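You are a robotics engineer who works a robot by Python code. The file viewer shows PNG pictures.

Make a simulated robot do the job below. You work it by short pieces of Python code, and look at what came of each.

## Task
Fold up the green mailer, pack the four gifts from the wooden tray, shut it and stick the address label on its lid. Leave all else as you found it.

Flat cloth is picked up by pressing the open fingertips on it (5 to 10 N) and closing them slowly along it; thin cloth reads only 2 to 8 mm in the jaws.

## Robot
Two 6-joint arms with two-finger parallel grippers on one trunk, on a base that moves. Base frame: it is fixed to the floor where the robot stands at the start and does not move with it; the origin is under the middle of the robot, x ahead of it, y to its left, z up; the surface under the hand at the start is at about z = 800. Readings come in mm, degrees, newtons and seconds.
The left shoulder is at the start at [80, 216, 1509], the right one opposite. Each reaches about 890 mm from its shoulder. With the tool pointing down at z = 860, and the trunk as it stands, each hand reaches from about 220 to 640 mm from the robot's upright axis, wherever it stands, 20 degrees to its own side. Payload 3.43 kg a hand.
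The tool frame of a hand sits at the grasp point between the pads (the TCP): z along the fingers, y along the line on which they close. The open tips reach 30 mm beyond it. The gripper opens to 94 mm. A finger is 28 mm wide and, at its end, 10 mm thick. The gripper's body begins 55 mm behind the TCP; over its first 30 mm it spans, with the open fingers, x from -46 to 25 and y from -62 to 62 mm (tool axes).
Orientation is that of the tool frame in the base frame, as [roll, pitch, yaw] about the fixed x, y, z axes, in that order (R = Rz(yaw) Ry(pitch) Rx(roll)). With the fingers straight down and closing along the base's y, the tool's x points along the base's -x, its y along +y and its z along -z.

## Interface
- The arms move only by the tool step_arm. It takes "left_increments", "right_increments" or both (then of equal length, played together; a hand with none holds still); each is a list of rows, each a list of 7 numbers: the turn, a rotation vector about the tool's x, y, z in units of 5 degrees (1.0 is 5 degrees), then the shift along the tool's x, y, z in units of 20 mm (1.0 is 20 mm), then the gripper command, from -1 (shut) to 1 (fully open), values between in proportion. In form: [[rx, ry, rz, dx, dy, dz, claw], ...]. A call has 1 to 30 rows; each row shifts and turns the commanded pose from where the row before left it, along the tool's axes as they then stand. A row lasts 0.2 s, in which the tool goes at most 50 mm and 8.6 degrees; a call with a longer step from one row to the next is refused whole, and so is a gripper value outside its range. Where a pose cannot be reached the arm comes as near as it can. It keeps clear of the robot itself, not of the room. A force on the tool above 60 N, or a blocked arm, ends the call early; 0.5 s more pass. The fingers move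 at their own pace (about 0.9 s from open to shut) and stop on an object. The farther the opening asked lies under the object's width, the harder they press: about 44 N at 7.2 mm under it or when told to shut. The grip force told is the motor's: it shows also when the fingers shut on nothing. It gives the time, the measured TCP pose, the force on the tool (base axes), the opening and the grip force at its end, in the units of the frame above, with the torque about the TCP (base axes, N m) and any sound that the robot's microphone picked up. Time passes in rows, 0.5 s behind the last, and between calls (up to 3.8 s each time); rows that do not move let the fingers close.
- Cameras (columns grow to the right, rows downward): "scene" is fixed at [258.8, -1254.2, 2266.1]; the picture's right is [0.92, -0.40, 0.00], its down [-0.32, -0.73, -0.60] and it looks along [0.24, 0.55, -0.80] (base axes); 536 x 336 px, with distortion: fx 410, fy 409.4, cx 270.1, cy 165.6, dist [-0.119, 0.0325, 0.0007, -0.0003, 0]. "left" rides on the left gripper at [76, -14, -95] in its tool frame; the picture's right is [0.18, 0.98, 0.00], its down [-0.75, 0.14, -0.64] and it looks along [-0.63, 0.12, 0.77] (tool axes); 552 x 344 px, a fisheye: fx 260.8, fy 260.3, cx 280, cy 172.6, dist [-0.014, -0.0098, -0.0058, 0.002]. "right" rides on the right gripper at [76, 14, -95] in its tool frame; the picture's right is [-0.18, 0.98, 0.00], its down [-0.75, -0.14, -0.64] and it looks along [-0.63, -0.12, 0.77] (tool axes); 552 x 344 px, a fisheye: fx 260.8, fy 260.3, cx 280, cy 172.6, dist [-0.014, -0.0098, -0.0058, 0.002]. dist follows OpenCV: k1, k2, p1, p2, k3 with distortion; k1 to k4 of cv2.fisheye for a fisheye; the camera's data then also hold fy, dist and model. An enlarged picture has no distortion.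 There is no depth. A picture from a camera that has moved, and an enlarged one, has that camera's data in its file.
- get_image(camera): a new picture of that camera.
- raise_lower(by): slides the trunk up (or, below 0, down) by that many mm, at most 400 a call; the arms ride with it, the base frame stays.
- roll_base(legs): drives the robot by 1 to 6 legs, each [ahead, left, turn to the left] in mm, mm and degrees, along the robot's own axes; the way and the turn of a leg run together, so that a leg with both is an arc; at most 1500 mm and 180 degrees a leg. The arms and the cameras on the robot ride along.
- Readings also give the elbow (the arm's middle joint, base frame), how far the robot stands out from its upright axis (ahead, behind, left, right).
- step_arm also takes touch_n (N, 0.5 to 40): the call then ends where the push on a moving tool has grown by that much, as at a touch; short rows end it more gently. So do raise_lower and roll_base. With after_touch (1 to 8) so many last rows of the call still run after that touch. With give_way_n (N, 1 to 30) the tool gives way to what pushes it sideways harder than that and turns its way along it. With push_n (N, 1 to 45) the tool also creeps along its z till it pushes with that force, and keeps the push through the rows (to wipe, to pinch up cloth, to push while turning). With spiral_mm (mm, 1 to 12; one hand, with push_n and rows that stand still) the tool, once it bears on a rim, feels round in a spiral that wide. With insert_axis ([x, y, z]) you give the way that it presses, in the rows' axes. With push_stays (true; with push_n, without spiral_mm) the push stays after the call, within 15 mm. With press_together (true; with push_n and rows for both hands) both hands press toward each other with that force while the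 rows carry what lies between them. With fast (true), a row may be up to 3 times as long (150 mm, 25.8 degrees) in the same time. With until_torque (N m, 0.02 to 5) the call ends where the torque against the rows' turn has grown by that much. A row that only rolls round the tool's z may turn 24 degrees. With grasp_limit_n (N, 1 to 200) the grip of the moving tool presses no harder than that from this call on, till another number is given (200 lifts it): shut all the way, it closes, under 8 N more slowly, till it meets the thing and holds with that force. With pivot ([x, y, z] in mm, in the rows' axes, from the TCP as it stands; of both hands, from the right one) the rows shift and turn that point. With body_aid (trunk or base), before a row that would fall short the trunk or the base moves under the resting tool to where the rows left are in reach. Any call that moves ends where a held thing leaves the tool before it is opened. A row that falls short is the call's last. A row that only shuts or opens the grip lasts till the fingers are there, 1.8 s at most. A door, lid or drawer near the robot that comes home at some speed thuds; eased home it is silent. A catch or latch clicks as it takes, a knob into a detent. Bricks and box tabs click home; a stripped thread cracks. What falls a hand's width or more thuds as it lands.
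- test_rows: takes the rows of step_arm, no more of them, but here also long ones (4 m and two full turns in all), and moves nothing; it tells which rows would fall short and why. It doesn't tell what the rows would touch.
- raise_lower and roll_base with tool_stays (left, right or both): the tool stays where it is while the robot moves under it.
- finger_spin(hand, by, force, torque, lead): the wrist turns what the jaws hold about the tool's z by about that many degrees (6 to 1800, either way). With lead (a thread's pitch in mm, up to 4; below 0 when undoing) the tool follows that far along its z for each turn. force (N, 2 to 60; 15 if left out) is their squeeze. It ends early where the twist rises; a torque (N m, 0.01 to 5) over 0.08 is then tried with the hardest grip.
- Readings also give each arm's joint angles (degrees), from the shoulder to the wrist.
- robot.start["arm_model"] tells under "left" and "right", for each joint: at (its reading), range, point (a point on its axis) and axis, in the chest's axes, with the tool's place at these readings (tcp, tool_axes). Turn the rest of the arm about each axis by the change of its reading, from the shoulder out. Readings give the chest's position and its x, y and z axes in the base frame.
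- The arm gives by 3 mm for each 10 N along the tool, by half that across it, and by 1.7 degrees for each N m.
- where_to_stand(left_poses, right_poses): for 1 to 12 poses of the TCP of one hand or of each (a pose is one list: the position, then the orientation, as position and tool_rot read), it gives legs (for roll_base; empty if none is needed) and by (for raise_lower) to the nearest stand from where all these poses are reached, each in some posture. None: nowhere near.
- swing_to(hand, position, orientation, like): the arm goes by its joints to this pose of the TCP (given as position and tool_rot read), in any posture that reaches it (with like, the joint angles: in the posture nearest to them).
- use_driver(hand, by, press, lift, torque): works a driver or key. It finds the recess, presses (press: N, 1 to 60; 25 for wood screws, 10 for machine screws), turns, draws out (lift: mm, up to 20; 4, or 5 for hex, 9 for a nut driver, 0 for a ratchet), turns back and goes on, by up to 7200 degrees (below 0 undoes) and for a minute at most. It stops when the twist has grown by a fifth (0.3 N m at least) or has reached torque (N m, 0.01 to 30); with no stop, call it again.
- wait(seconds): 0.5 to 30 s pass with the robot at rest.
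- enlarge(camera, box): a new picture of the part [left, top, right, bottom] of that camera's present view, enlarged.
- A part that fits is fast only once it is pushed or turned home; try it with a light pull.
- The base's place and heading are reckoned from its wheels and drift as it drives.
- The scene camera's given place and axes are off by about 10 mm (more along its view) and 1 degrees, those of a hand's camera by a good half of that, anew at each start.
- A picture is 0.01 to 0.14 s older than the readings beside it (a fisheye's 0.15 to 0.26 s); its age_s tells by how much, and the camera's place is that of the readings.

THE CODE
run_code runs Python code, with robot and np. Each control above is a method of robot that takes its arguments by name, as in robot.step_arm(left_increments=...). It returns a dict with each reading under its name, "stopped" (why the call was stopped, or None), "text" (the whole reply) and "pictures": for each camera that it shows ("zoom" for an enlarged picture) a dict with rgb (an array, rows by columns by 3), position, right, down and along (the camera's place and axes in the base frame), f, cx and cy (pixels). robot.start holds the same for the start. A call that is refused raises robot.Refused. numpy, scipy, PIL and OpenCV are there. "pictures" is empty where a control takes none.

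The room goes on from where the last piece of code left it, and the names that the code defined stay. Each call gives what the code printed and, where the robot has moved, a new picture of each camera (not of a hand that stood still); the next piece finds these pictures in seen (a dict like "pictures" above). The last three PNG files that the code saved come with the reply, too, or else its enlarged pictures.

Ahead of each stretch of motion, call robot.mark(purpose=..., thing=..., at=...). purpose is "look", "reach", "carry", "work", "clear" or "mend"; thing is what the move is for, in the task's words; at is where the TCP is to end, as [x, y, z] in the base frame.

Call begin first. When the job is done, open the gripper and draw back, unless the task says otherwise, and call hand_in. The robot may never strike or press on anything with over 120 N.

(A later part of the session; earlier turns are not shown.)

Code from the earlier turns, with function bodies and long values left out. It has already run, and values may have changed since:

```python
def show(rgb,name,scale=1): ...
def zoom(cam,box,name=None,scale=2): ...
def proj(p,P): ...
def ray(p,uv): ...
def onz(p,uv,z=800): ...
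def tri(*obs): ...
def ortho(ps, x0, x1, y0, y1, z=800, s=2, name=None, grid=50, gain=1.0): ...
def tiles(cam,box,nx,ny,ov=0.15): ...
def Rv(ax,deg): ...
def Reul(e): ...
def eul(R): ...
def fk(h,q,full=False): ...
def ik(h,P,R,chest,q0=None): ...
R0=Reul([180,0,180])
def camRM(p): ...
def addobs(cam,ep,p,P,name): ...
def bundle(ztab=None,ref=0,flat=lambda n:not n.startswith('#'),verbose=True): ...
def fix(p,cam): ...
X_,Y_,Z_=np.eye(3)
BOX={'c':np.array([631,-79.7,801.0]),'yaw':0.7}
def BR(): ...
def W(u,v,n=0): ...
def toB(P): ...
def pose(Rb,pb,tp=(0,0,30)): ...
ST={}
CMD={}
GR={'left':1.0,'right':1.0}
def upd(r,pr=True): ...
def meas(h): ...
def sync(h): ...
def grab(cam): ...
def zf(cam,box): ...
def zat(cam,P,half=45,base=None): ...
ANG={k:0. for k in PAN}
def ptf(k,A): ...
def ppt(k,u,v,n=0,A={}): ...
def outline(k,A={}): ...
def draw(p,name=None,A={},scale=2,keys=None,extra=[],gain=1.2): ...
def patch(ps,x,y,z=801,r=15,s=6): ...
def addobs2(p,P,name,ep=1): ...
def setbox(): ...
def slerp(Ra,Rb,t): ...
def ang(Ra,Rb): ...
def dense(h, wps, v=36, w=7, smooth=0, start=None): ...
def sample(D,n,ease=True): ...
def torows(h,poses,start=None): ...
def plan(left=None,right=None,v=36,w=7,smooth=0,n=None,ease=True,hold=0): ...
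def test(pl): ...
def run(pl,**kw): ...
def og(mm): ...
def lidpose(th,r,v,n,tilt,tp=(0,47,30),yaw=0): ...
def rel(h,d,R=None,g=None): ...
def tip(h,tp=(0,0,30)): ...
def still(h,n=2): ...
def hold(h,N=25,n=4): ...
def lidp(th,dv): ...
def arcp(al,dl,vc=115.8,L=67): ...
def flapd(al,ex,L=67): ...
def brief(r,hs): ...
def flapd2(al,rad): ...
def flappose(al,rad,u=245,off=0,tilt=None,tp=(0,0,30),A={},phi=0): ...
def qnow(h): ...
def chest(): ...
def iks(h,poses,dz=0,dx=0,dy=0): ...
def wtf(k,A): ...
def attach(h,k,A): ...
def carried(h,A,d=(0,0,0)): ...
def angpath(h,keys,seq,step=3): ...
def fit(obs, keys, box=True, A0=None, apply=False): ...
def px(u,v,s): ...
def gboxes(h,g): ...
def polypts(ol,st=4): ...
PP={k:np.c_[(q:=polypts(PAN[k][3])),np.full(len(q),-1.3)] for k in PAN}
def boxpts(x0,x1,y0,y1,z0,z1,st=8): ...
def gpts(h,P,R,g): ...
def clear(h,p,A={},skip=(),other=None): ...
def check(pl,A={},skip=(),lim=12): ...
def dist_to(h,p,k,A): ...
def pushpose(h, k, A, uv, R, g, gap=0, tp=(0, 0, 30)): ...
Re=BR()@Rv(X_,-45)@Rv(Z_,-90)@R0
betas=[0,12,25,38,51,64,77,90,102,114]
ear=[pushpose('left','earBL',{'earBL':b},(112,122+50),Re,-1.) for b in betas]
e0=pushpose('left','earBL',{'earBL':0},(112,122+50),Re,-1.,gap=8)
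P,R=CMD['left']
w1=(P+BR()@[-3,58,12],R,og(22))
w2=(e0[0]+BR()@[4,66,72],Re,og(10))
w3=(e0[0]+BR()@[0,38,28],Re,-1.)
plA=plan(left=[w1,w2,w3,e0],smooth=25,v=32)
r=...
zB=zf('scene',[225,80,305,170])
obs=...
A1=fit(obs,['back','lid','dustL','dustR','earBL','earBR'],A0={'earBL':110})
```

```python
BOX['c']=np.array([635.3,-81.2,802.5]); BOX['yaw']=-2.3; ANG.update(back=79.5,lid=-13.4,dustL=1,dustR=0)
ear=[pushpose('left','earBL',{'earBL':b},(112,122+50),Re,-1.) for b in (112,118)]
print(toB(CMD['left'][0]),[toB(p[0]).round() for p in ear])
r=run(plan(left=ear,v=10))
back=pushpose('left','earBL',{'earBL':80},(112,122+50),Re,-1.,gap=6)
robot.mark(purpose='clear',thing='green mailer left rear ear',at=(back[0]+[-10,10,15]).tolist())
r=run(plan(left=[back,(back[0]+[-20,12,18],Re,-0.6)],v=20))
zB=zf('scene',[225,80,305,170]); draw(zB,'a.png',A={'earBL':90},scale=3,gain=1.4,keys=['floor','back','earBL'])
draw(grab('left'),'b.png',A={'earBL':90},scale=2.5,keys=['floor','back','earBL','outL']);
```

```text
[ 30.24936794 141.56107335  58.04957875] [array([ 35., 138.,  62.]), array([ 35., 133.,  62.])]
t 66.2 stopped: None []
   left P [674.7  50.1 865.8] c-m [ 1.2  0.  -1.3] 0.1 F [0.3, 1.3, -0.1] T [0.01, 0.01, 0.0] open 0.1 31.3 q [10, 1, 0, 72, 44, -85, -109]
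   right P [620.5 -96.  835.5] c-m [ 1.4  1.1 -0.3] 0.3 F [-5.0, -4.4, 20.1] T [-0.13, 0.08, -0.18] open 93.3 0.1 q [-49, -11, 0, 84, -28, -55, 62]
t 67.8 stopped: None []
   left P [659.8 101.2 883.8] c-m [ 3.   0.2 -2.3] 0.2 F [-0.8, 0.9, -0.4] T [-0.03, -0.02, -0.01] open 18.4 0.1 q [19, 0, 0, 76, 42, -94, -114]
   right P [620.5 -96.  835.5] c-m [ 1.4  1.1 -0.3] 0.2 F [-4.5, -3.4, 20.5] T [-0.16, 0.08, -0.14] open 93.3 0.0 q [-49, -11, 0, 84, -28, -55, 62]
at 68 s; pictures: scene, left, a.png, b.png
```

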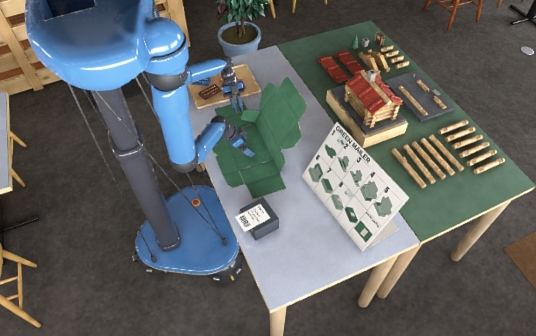

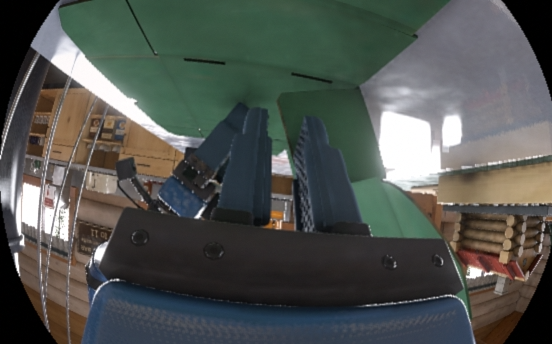

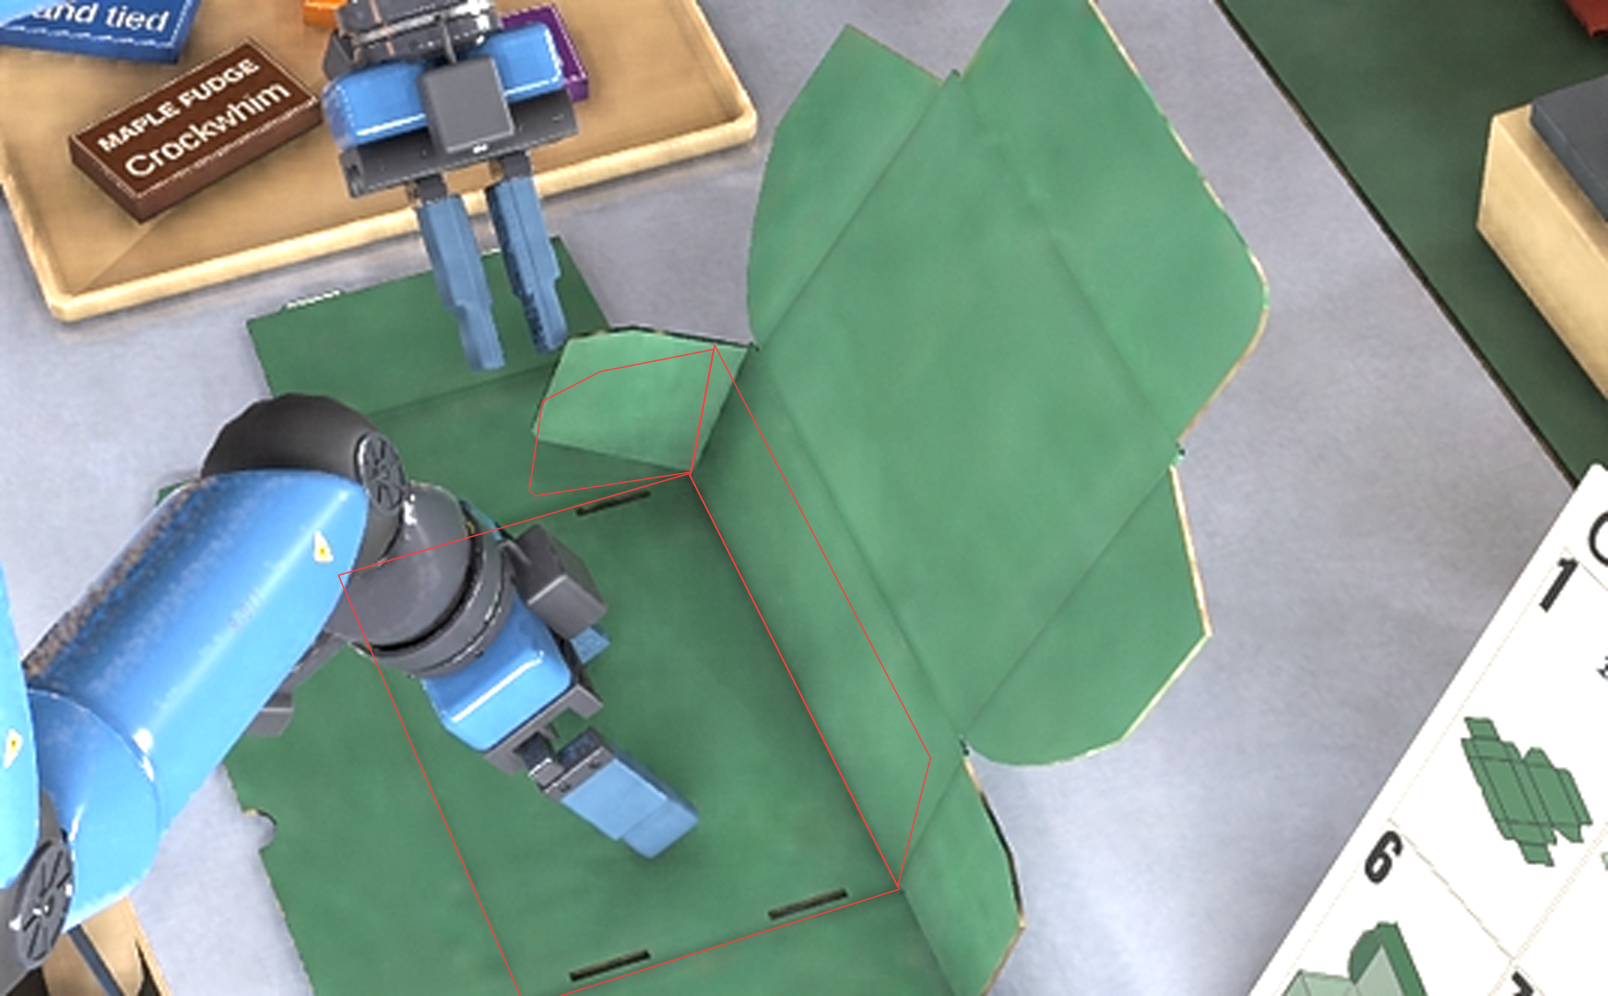

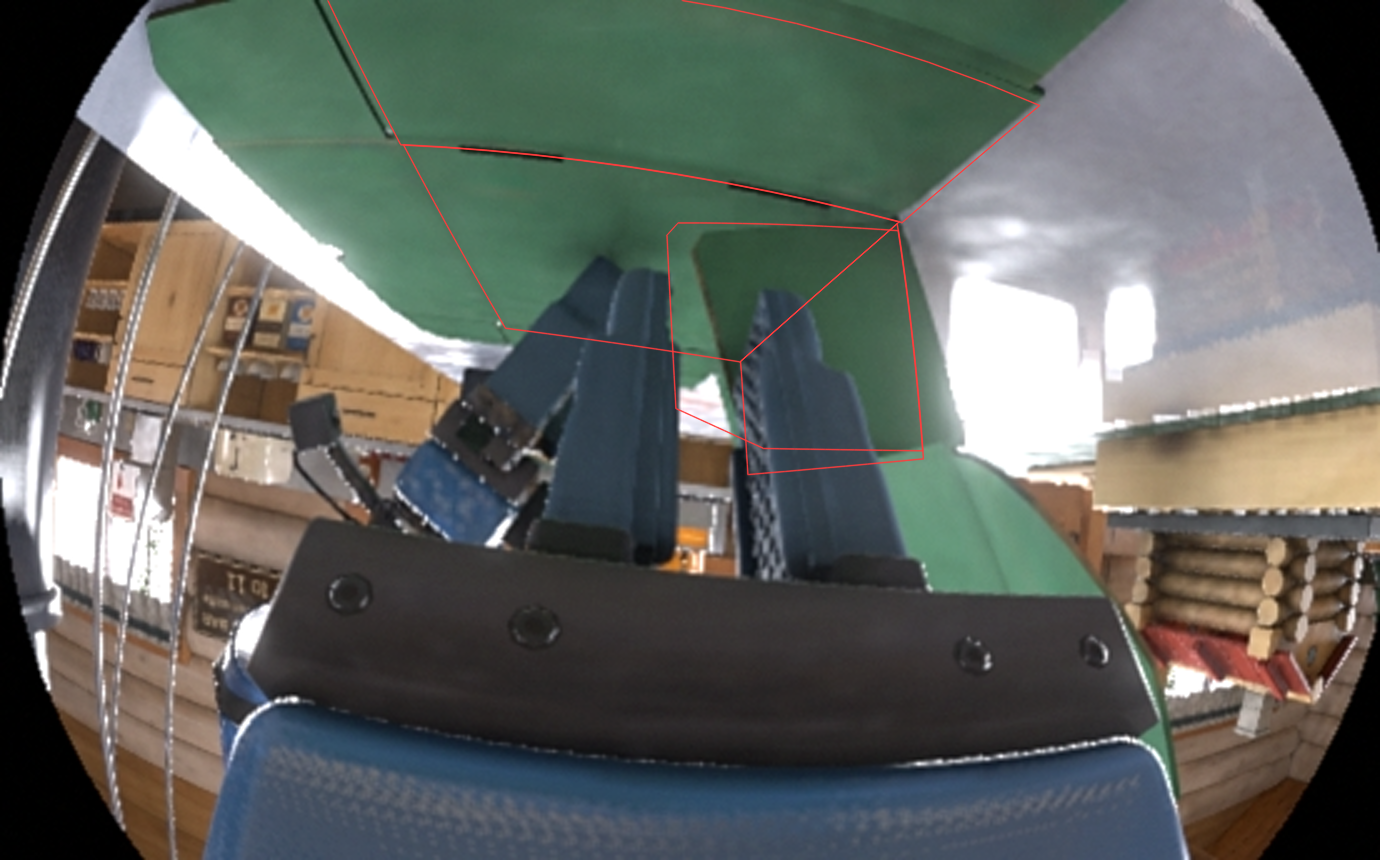

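```python
L2=grab('left')
obs=[(zB,px(808,905,3),'floor',(42.3,-118.7,0)),(zB,px(610,966,3),'floor',(-42.3,-118.7,0)),(zB,px(613,504,3),'floor',(42.3,118.7,0)),(zB,px(247,322,3),'inL',(-74.5,283,0)),
(zB,px(1177,442,3),'lid',(314,-115,0)),(zB,px(1205,633,3),'dustR',(282.5,-182,0)),(zB,px(1125,738,3),'dustR',(226,-182,0)),(zB,px(847,26,3),'dustL',(282.5,182,0)),(zB,px(949,73,3),'lid',(314,115,0)),
(zB,px(966,761,3),'back',(156.3,-122,0)),(zB,px(1019,925,3),'earBR',(138,-197.3,0)),(zB,px(567,341,3),'earBL',(138,197.3,0)),(zB,px(531,429,3),'earBL',(86.5,197.3,0)),
(L2,px(511,153,2.5),'floor',(-42.3,118.7,0)),(L2,px(779,194,2.5),'floor',(42.3,118.7,0)),(L2,px(1043,91,2.5),'outL',(81,201.5,0)),(L2,px(693,249,2.5),'earBL',(86.5,197.3,-2.5))]
A1=fit(obs,['back','lid','dustL','dustR','earBL','earBR'],A0={'earBL':80,'back':66},apply=True)
upd(robot.wait(seconds=8),False)
zB=zf('scene',[225,80,305,170]); draw(zB,'a.png',scale=3,gain=1.4);
```

```text
box [635.1 -80.1 802.5] -2.3 angles {'back': 67.5, 'lid': -11.6, 'dustL': -0.0, 'dustR': -0.9, 'earBL': 75.4, 'earBR': 0.5} res [0.9 0.7 1.5 2.4 3.1 0.7 0.8 1.3 3.  3.5 0.2 0.8 1.3 2.6 2.5 3.  2.5]
at 76 s; pictures: scene, a.png
```

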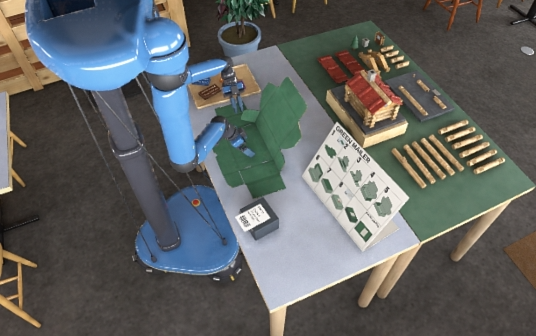

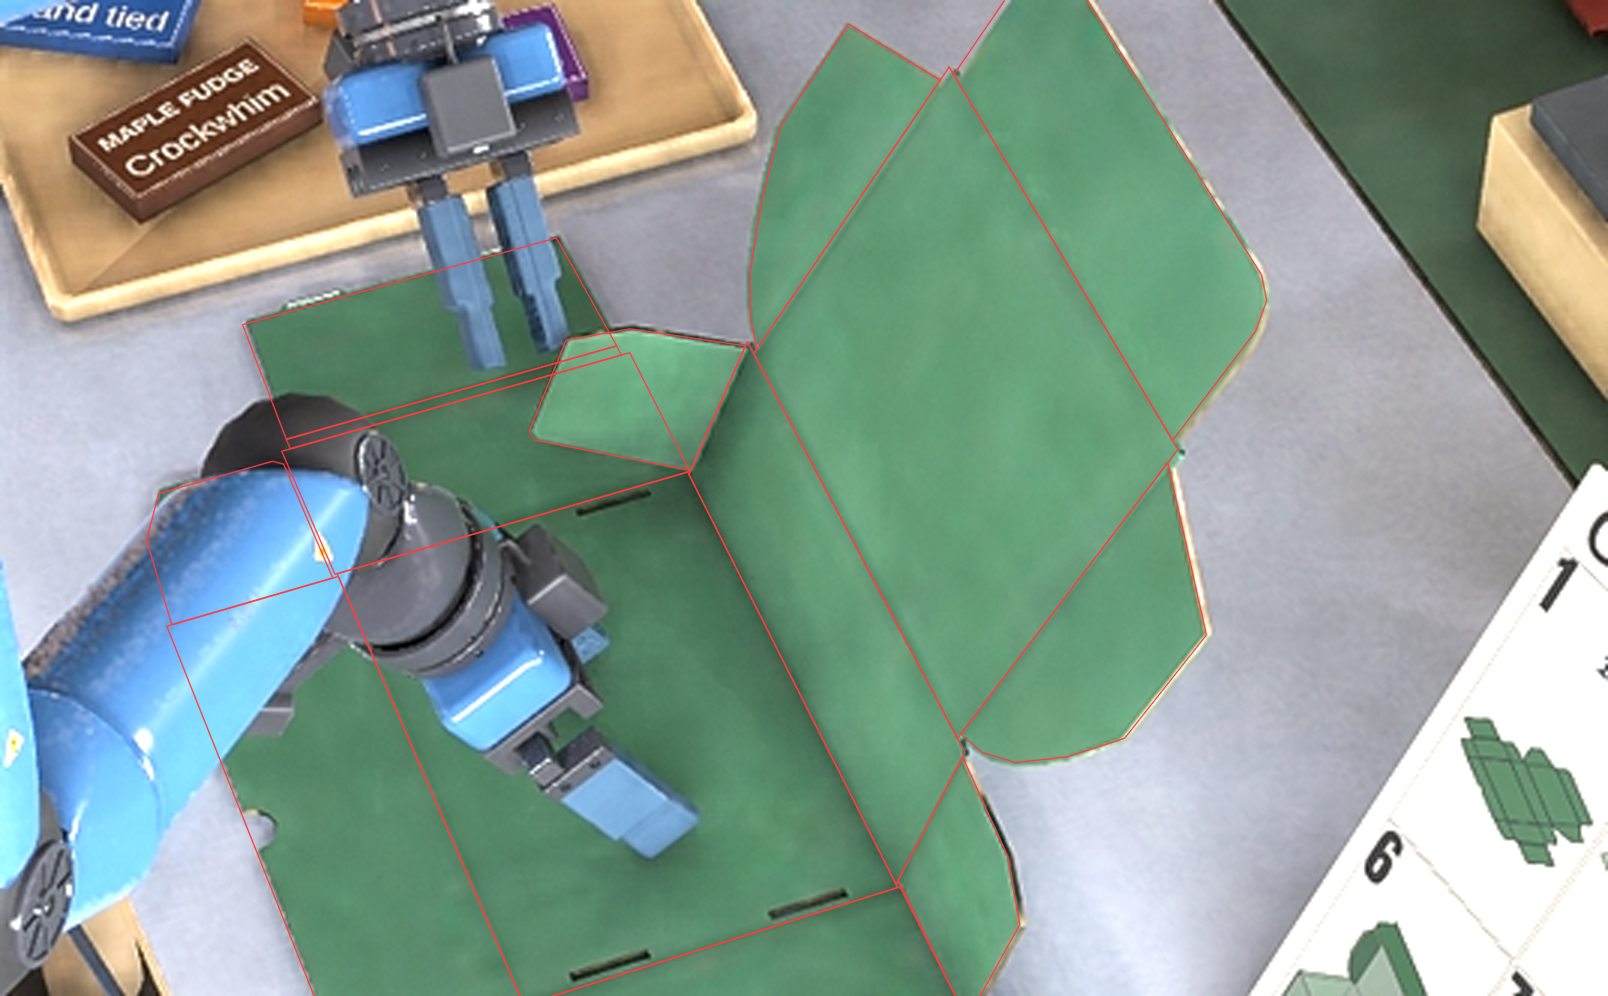

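```python
ANG.update(earBR=0,dustR=0,dustL=0)
sync('right')
Rh=pose(R0,(32,-48,7))
Rf=BR()@Rv(Y_,-2.5)@Rv(Z_,-90)@R0; TN=np.array([0,-47,30.])
Lf=(W(-161,72,8)-Rf@TN,Rf,1.0)
P,R=CMD['right']
pl=plan(left=[(W(-60,150,100),slerp(CMD['left'][1],Rf,.6),0.5),(Lf[0]+[0,8,25],Rf,1.0),Lf],right=[(P+[2,-2,14],R),(Rh[0]+[0,0,10],Rh[1]),Rh],smooth=15,hold=1)
check(pl); test(pl)
```

```text
left 11 rows; near: {'earBL': (5.2, 'tip', 0), 'front': (8.8, 'tip', 9), 'table': (10.1, '', 9)}
right 11 rows; near: {'floor': (7.0, 'tip', 9), 'table': (9.5, '', 9)}
11 rows: every row is in reach
at 76 s; pictures: scene
```

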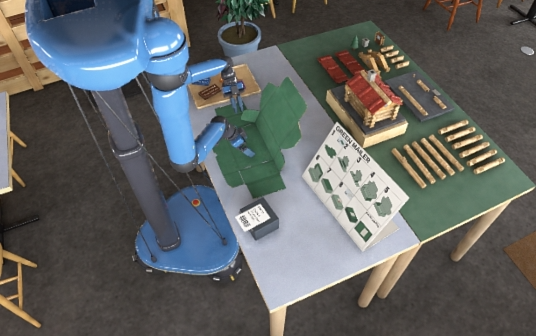

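```python
Rh=pose(R0,(32,-48,9))
pl=plan(left=[(W(-60,150,100),slerp(CMD['left'][1],Rf,.6),0.5),(Lf[0]+[0,8,25],Rf,1.0),Lf],right=[(P+[2,-2,16],R),(Rh[0]+[0,0,10],Rh[1]),Rh],smooth=15,hold=1)
robot.mark(purpose='reach',thing='green mailer front wall',at=Lf[0].tolist())
r=run(pl)
print([toB(tip('right',(0,s*52,30))).round(1) for s in(1,-1)])
hold('right',22,5)
L2=grab('left'); draw(L2,'a.png',scale=2.5); print(toB(tip('left',TN)))
draw(grab('right'),'b.png',scale=2.5);
```

```text
t 79.0 stopped: None []
   left P [521.3  -4.2 844.2] c-m [ 1.5  0.6 -1.7] 0.4 F [-0.7, -0.2, -0.6] T [0.0, 0.04, 0.02] open 91.5 0.0 q [-41, -19, 0, 98, -1, -77, -51]
   right P [ 665.5 -129.8  833.6] c-m [-0.3  0.4  7.9] 0.4 F [-0.3, -0.4, -0.3] T [0.0, -0.02, 0.03] open 94.0 0.1 q [-27, 3, 0, 74, 0, -78, 28]
[array([32. ,  3.7,  1.3]), array([  32.4, -100.3,    0.9])]
t 80.2 stopped: None []
   left P [518.5  -4.3 845.3] c-m [ 4.3  0.7 -2.8] 0.4 F [-0.1, -1.1, 0.2] T [0.01, 0.0, 0.0] open 91.5 0.1 q [-41, -19, 0, 98, -1, -77, -51]
   right P [ 665.5 -131.2  834.1] c-m [0. 0. 0.] 0.0 F [-5.4, -4.2, 21.3] T [-0.09, 0.05, 0.0] open 94.0 0.1 q [-27, 4, 0, 74, 0, -78, 29]
[-165.22952975   70.76172795   10.77888109]
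at 80 s; pictures: scene, right, left, a.png, b.png
```

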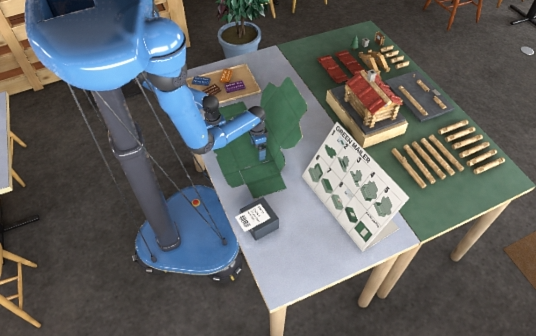

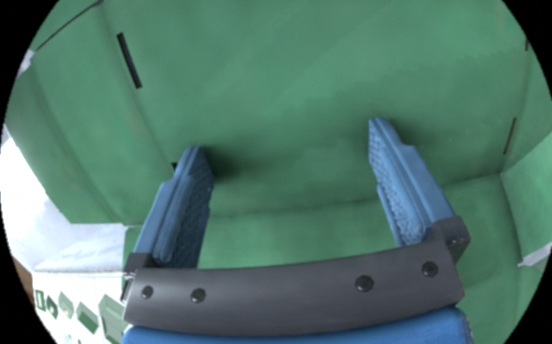

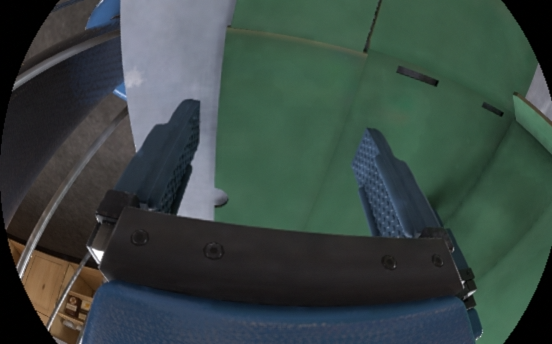

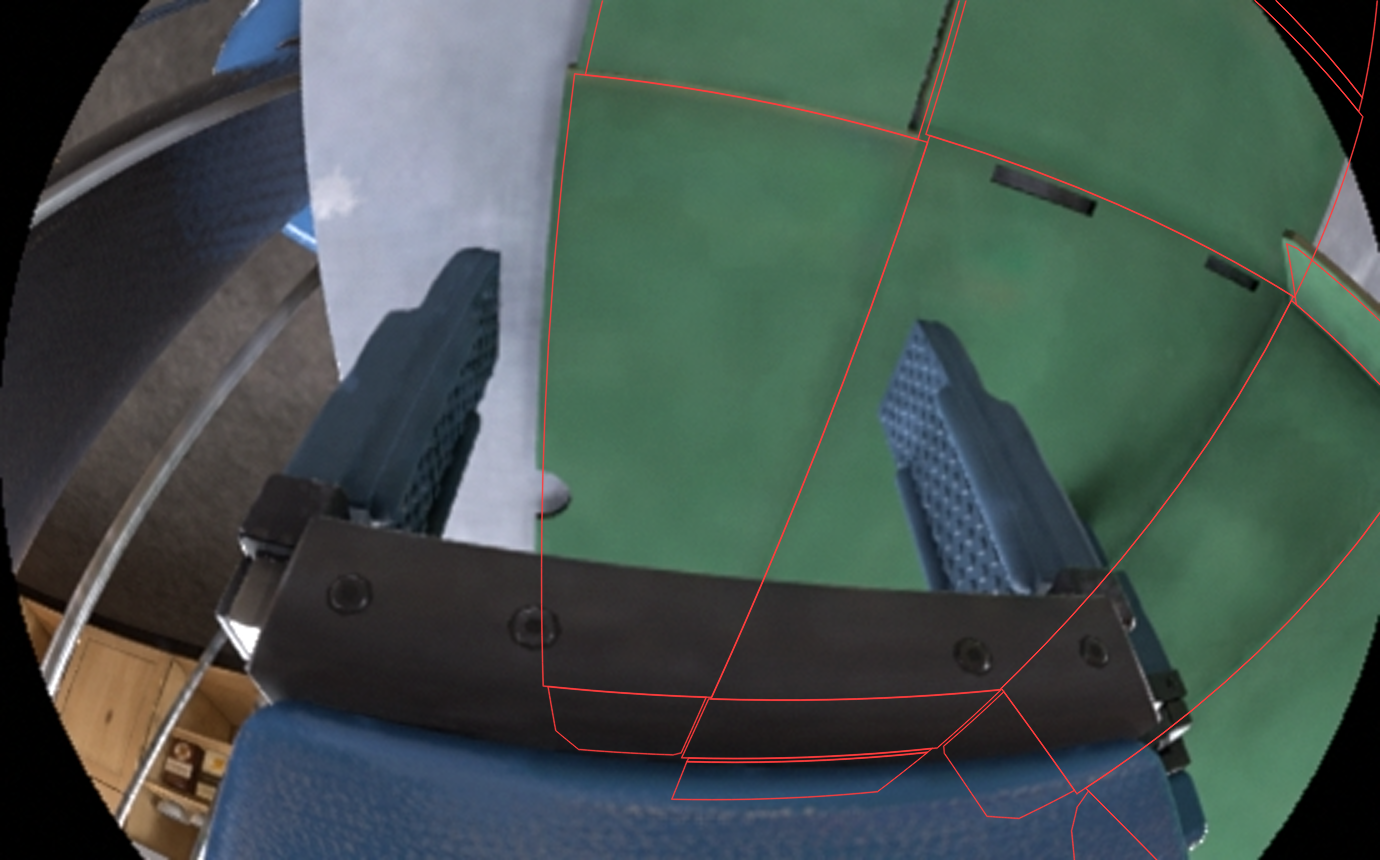

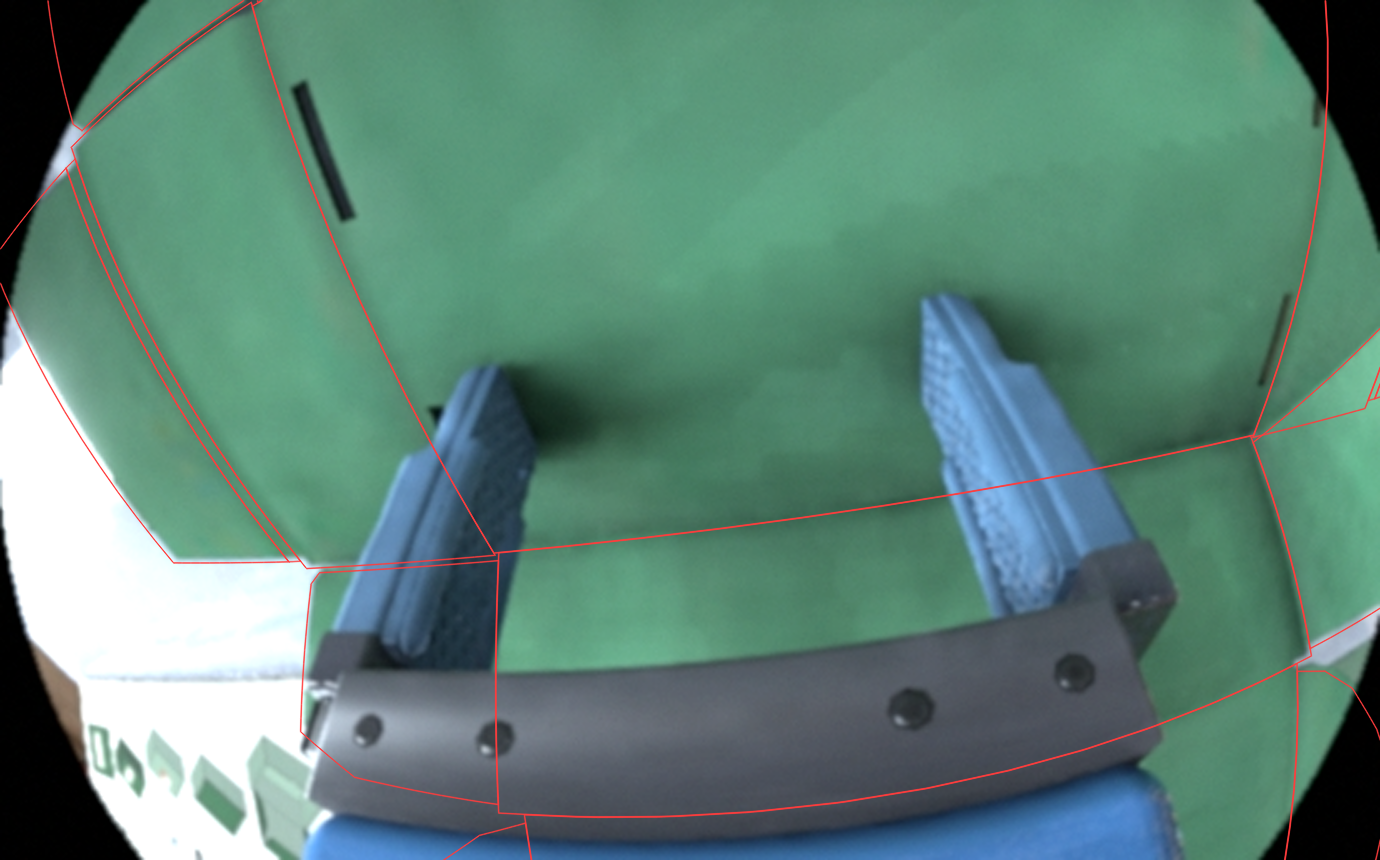

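```python
class Poke:
    def __init__(s,h,tp,H,out): s.h=h; s.tp=np.array(tp,float); s.H=W(*H); s.o=BR()@np.array(out,float)
    def polar(s,P=None):
        d=(tip(s.h,s.tp) if P is None else P)-s.H; a,b=d@s.o,d[2]; return np.hypot(a,b),np.degrees(np.arctan2(b,a))
    def cmdtip(s): P,R=CMD[s.h]; return P+R@s.tp
    def rep(s):
        r,a=s.polar(); rc,ac=s.polar(s.cmdtip()); F=np.array(ST[s.h+'_force']); e=s.o*np.cos(np.radians(a))+Z_*np.sin(np.radians(a)); t=-s.o*np.sin(np.radians(a))+Z_*np.cos(np.radians(a))
        s.Fn,s.Ft=F@e,-F@t; print('   r %.1f ang %.1f (cmd %.1f %.1f) Fn %.1f Ft %.1f'%(r,a,rc,ac,s.Fn,s.Ft)); return s.Fn
    def at(s,r,a,R=None,g=None):
        R=CMD[s.h][1] if R is None else R; c=s.cmdtip()-s.H; side=c-s.o*(c@s.o)-Z_*c[2]
        T=s.H+side+r*(s.o*np.cos(np.radians(a))+Z_*np.sin(np.radians(a))); return (T-R@s.tp,R,GR[s.h] if g is None else g)
    def arc(s,a1,dr=0,step=3.5,hold=2):
        r0,a0=s.polar(s.cmdtip()); n=int(np.ceil(abs(a1-a0)/step)); ps=[s.at(r0+dr*i/n,a0+(a1-a0)*i/n) for i in range(1,n+1)]
        r=run({s.h:ps+[ps[-1]]*hold}); s.rep(); return r
    def press(s,d,dz=0,n=3):
        r=run(plan(**{s.h:[rel(s.h,-s.o*d+Z_*dz)]},n=n,ease=False,hold=2)); s.rep(); return r
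TN=np.array([0,-45.75,30.])
pk=Poke('left',TN,(-81.5,0,-1.25),(-1,0,0))
b=toB(tip('left',TN))
r=run(plan(left=[rel('left',BR()@[-161.3-b[0],0,-2.2-b[2]])],n=4,hold=1)); print(toB(tip('left',TN)))
b=toB(tip('left',TN))
robot.mark(purpose='work',thing='green mailer front wall',at=W(-35,72,85).tolist())
pk.press(-157.8-b[0]+3.2,dz=min(0,-2.4-b[2])); print(toB(tip('left',TN)))
```

```text
t 81.4 stopped: None []
   left P [522.4  -2.6 832.4] c-m [ 3.  -1.1 -2.9] 0.4 F [0.0, 0.0, 1.5] T [0.04, 0.08, -0.01] open 91.5 0.1 q [-40, -18, 0, 95, -1, -74, -52]
   right P [ 665.5 -131.2  834.1] c-m [0. 0. 0.] 0.0 F [-3.0, -3.6, 20.7] T [-0.03, 0.09, 0.01] open 94.0 0.0 q [-27, 4, 0, 74, 0, -78, 29]
[-160.15204996   72.62139687   -2.06659542]
t 82.5 stopped: None []
   left P [526.7  -3.5 831.9] c-m [ 4.3 -0.4 -2.7] 0.5 F [-2.5, 0.4, 2.9] T [-0.01, 0.2, 0.1] open 91.7 1.0 q [-39, -18, 0, 94, -1, -75, -52]
   right P [ 665.5 -131.2  834.1] c-m [0. 0. 0.] 0.1 F [-3.8, -3.3, 20.3] T [-0.07, 0.04, -0.03] open 94.0 0.2 q [-27, 4, 0, 74, 0, -78, 29]
   r 74.5 ang -0.8 (cmd 70.1 -3.3) Fn 2.5 Ft -2.9
[-156.04116593   71.87281792   -2.25610863]
at 83 s; pictures: scene, left
```

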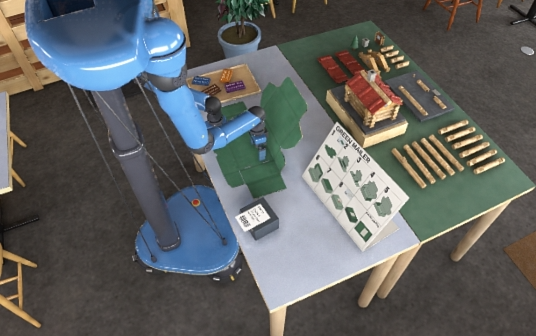

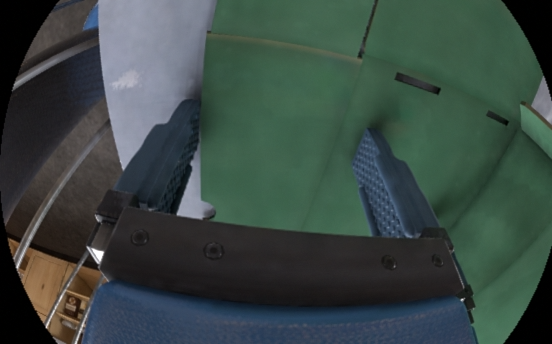

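```python
pk.press(2.5,dz=0.5,n=2); print(toB(tip('left',TN)))
show(np.clip(zoom('left',[160,80,240,160])['rgb']*1.5,0,255).astype(np.uint8),'b.png',1.5)
```

```text
t 83.4 stopped: None []
   left P [527.8  -3.5 832. ] c-m [ 5.7 -0.5 -2.3] 0.5 F [-3.2, 2.0, 0.2] T [0.01, 0.12, -0.07] open 91.9 2.2 q [-39, -18, 0, 94, -1, -75, -53]
   right P [ 665.8 -131.1  834.1] c-m [-0.3 -0.1  0. ] 0.1 F [-3.5, -3.7, 23.4] T [-0.13, 0.11, -0.07] open 94.0 0.1 q [-27, 4, 0, 74, 0, -78, 29]
   r 73.4 ang -0.7 (cmd 67.6 -3.0) Fn 3.3 Ft -0.2
[-154.94297677   72.07268758   -2.15610863]
at 83 s; pictures: scene, b.png
```

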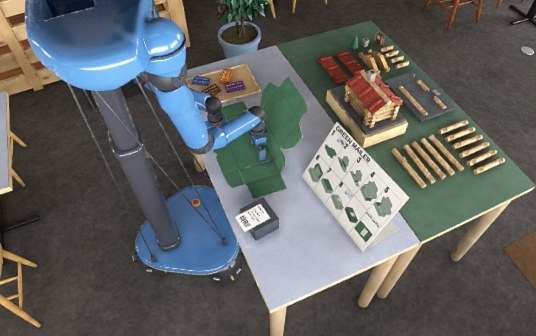

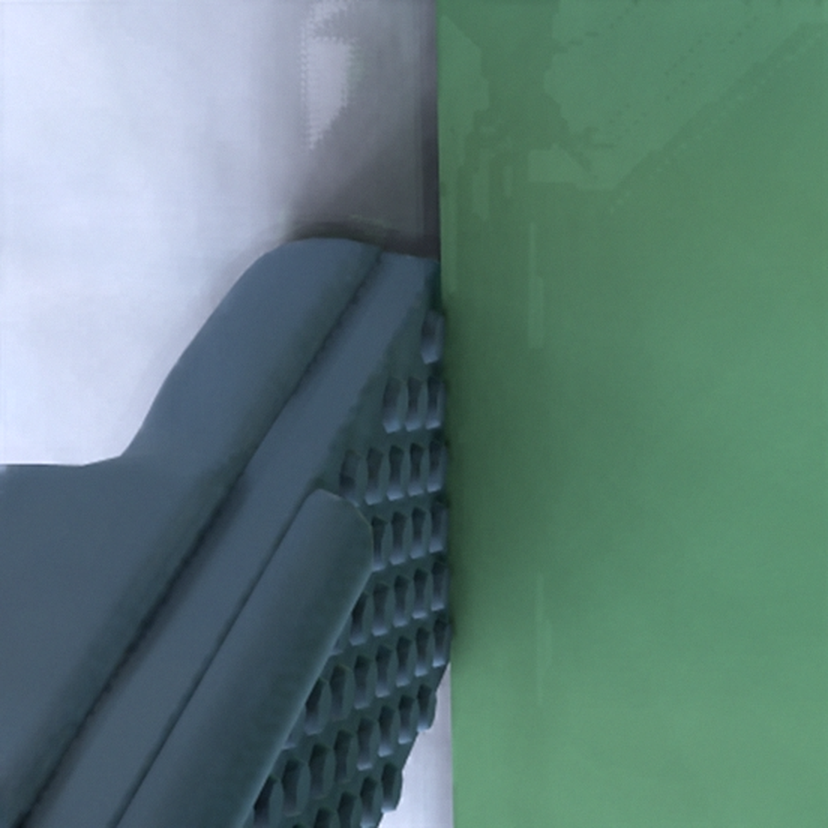

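```python
class Poke2(Poke):
    off=np.zeros(3)
    def cmdtip(s): P,R=CMD[s.h]; return P-s.off+R@s.tp
    def at(s,r,a,R=None,g=None):
        p=Poke.at(s,r,a,R,g); return (p[0]+s.off,p[1],p[2])
pk=Poke2('left',TN,(-79,0,-1.25),(-1,0,0)); pk.off=np.array([3.0,0,-2.4])
pk.press(2.8,n=2)
if pk.Fn>4.5:
    pk.arc(12,dr=-0.3,step=3)
    show(np.clip(zoom('left',[160,80,240,160])['rgb']*1.5,0,255).astype(np.uint8),'b.png',1.5)
```

```text
t 84.3 stopped: None []
   left P [529.5  -2.5 831.5] c-m [ 6.8 -1.6 -1.8] 0.8 F [-7.4, 2.4, 0.5] T [0.04, 0.26, -0.1] open 92.1 3.1 q [-38, -17, 0, 94, -1, -75, -53]
   right P [ 667.3 -128.8  833.2] c-m [-1.8 -2.4  0.9] 0.2 F [-2.7, -4.3, 21.8] T [-0.1, 0.04, -0.1] open 94.0 0.1 q [-27, 4, 0, 74, 0, -77, 29]
   r 74.5 ang -0.8 (cmd 70.2 -0.9) Fn 7.5 Ft -0.6
t 85.8 stopped: None []
   left P [531.7  -2.7 846.1] c-m [ 6.4 -1.5 -0.7] 0.6 F [-6.3, 2.7, -1.1] T [0.05, 0.12, -0.13] open 92.1 3.0 q [-38, -18, 0, 97, -1, -78, -54]
   right P [ 668.4 -129.1  832.1] c-m [-2.9 -2.1  2. ] 0.3 F [-1.4, -4.9, 20.9] T [-0.1, 0.03, -0.15] open 94.0 0.0 q [-27, 4, 0, 74, 0, -77, 29]
   r 73.3 ang 10.4 (cmd 69.9 12.0) Fn 6.1 Ft 2.2
at 86 s; pictures: scene, left, b.png
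```

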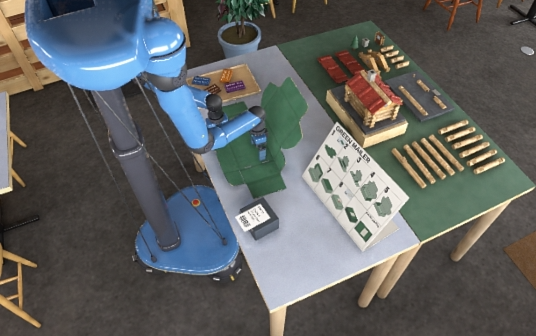

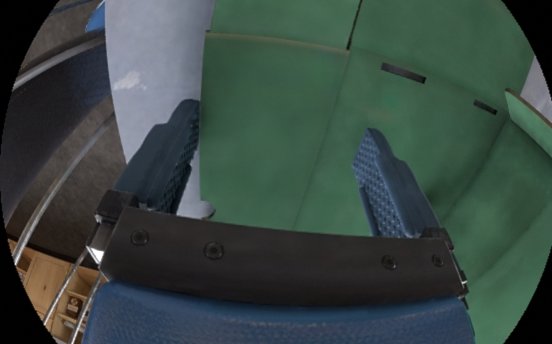

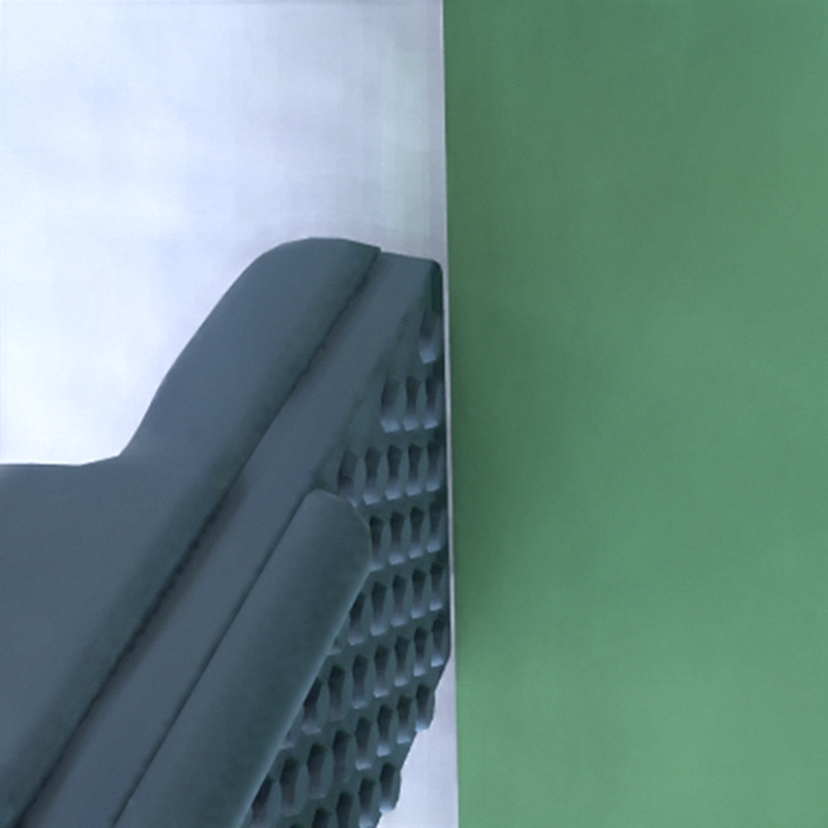

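```python
pk.H=W(-76.5,0,-1.25); pk.rep()
pk.arc(30,dr=-0.6,step=3.3)
if pk.Fn>3: pk.arc(50,dr=float(np.clip((pk.Fn-7)*0.3,-1.5,1)),step=3.4)
show(np.clip(zoom('left',[160,80,240,160])['rgb']*1.5,0,255).astype(np.uint8),'b.png',1.5)
```

```text
r 75.8 ang 10.1 (cmd 72.4 11.6) Fn 6.1 Ft 2.2
t 87.5 stopped: None []
   left P [539.8  -2.8 867.2] c-m [ 7.  -1.7 -0.5] 0.8 F [-7.0, 3.9, -1.6] T [0.14, 0.22, -0.14] open 92.2 3.4 q [-37, -18, 0, 101, -1, -82, -55]
   right P [ 668.9 -128.9  832.1] c-m [-3.4 -2.3  2. ] 0.7 F [-0.3, -3.1, 21.0] T [-0.08, 0.06, -0.22] open 94.0 0.1 q [-27, 4, 0, 73, 0, -77, 29]
   r 75.1 ang 27.4 (cmd 71.8 30.0) Fn 5.6 Ft 4.7
t 89.2 stopped: None []
   left P [556.6  -2.7 886.6] c-m [ 6.5 -2.5 -1.1] 1.1 F [-6.9, 4.2, 2.0] T [0.12, 0.32, -0.15] open 92.2 3.7 q [-35, -16, 0, 103, -1, -86, -58]
   right P [ 667.4 -128.5  832.5] c-m [-1.9 -2.7  1.6] 0.7 F [0.1, -3.7, 21.0] T [-0.1, 0.04, -0.28] open 94.0 0.1 q [-27, 4, 0, 73, 0, -77, 29]
   r 73.7 ang 47.3 (cmd 71.4 50.0) Fn 6.3 Ft 3.8
at 89 s; pictures: scene, left, b.png
```

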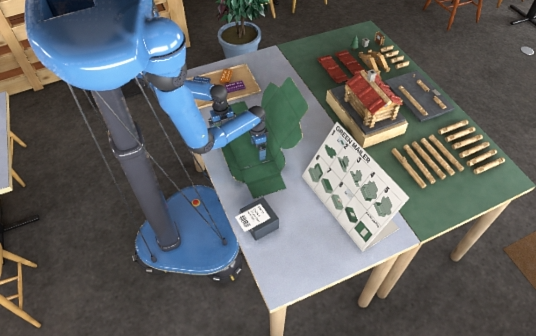

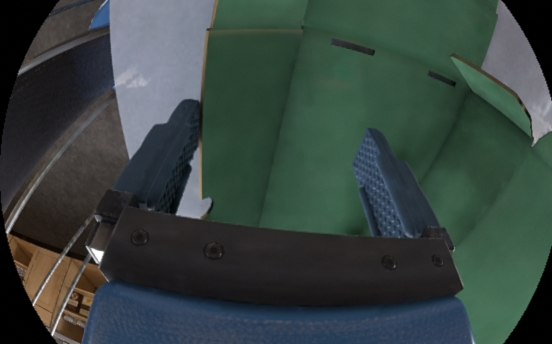

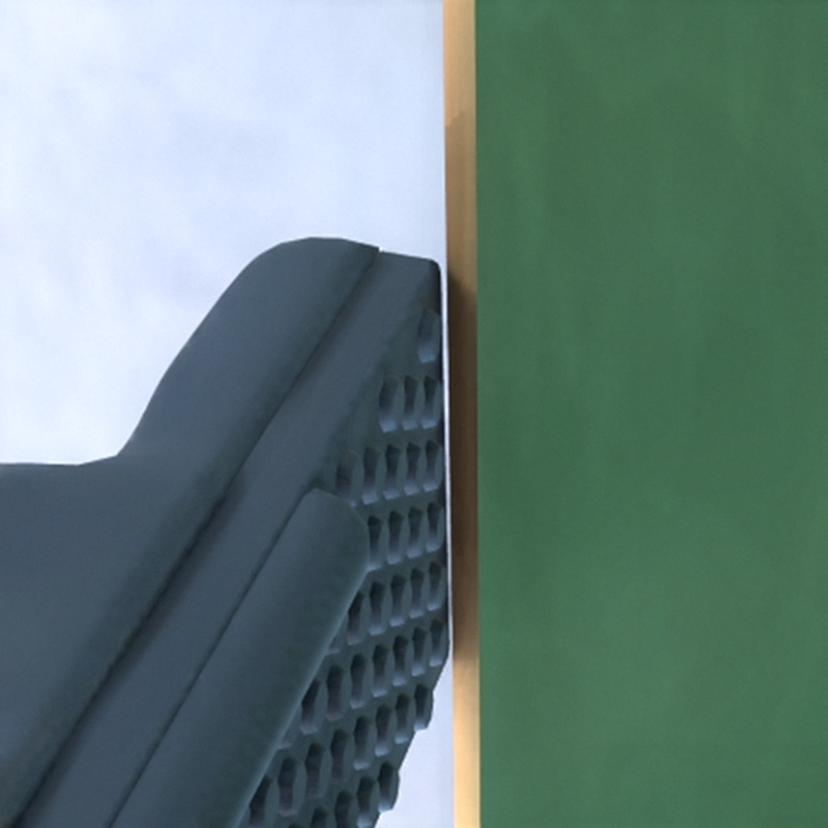

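```python
pk.arc(66,dr=-4.5,step=3.3)
show(np.clip(zoom('left',[160,80,240,160])['rgb']*1.5,0,255).astype(np.uint8),'b.png',1.5)
```

```text
t 90.7 stopped: None []
   left P [575.4  -5.7 895.3] c-m [ 6.4 -0.2 -3.4] 0.9 F [-5.8, 0.7, 3.7] T [0.0, 0.25, -0.05] open 92.5 2.3 q [-32, -14, 0, 103, -1, -88, -60]
   right P [ 667.5 -128.5  832.5] c-m [-2.  -2.7  1.6] 0.7 F [-0.3, -3.7, 23.0] T [-0.12, 0.06, -0.28] open 94.0 0.1 q [-27, 4, 0, 73, 0, -77, 29]
   r 70.0 ang 63.7 (cmd 66.9 66.0) Fn 5.9 Ft 3.6
at 91 s; pictures: scene, left, b.png
```

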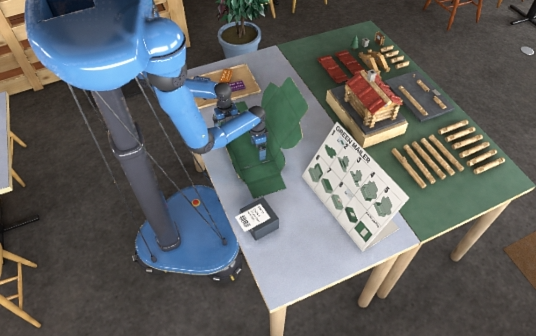

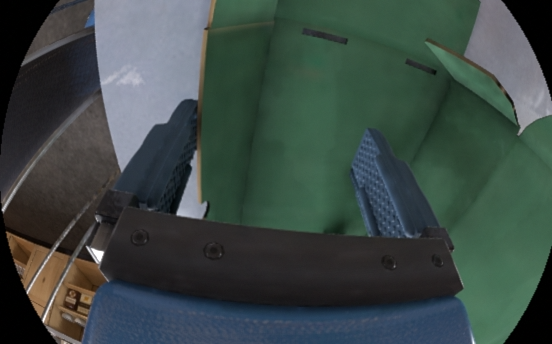

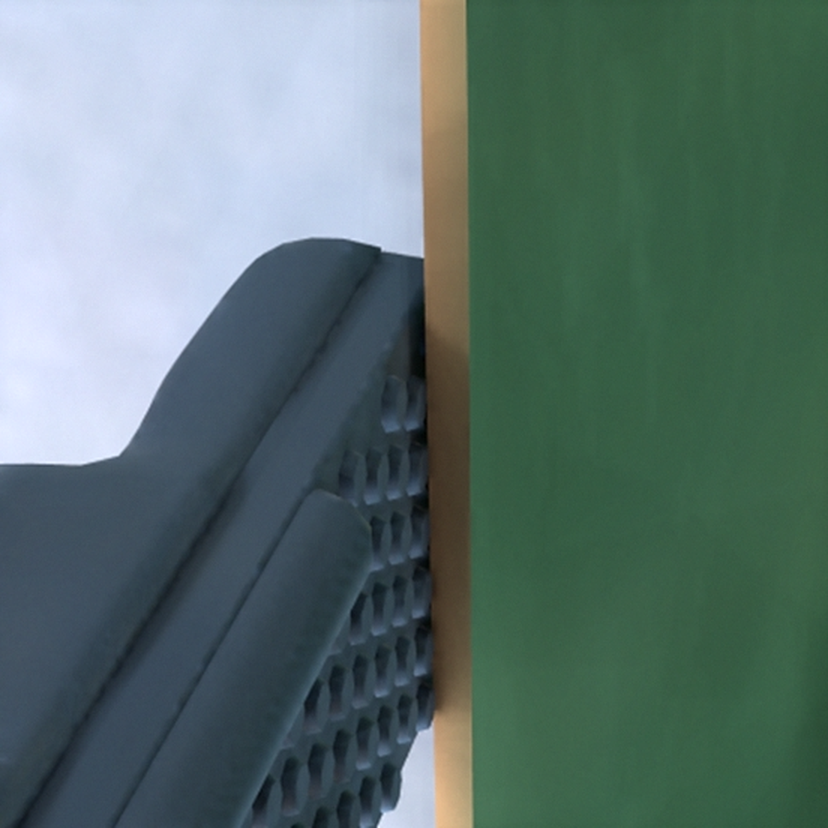

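```python
pts=[(65,74),(63,82),(62,90),(61,100),(61,110),(61,120),(61,129),(61,137)]
ps=[pk.at(r_,a_) for r_,a_ in pts]; check({'left':ps},A=lambda i:{'front':pts[i][1]})
r=run({'left':ps+[ps[-1]]*2}); pk.rep()
draw(grab('left'),'a.png',A={'front':137},scale=2.5)
zB=zf('scene',[205,95,305,195]); draw(zB,'b.png',A={'front':137},scale=3,gain=1.4);
```

```text
left 8 rows; near: {'front': (-6.8, 'tip', 5)}
t 92.8 stopped: None []
   left P [648.7  -9.4 876.3] c-m [ 4.8  0.6 -3.9] 0.9 F [-3.0, 0.3, 5.7] T [-0.02, 0.33, -0.02] open 92.0 1.8 q [-26, -3, 0, 89, 0, -85, -66]
   right P [ 667.5 -128.4  832.5] c-m [-2.  -2.8  1.6] 0.7 F [2.3, -4.1, 20.4] T [-0.11, 0.06, -0.24] open 94.0 0.0 q [-27, 4, 0, 73, 0, -77, 29]
   r 60.9 ang 134.0 (cmd 61.0 137.0) Fn 2.0 Ft 6.1
at 93 s; pictures: scene, left, a.png, b.png
```

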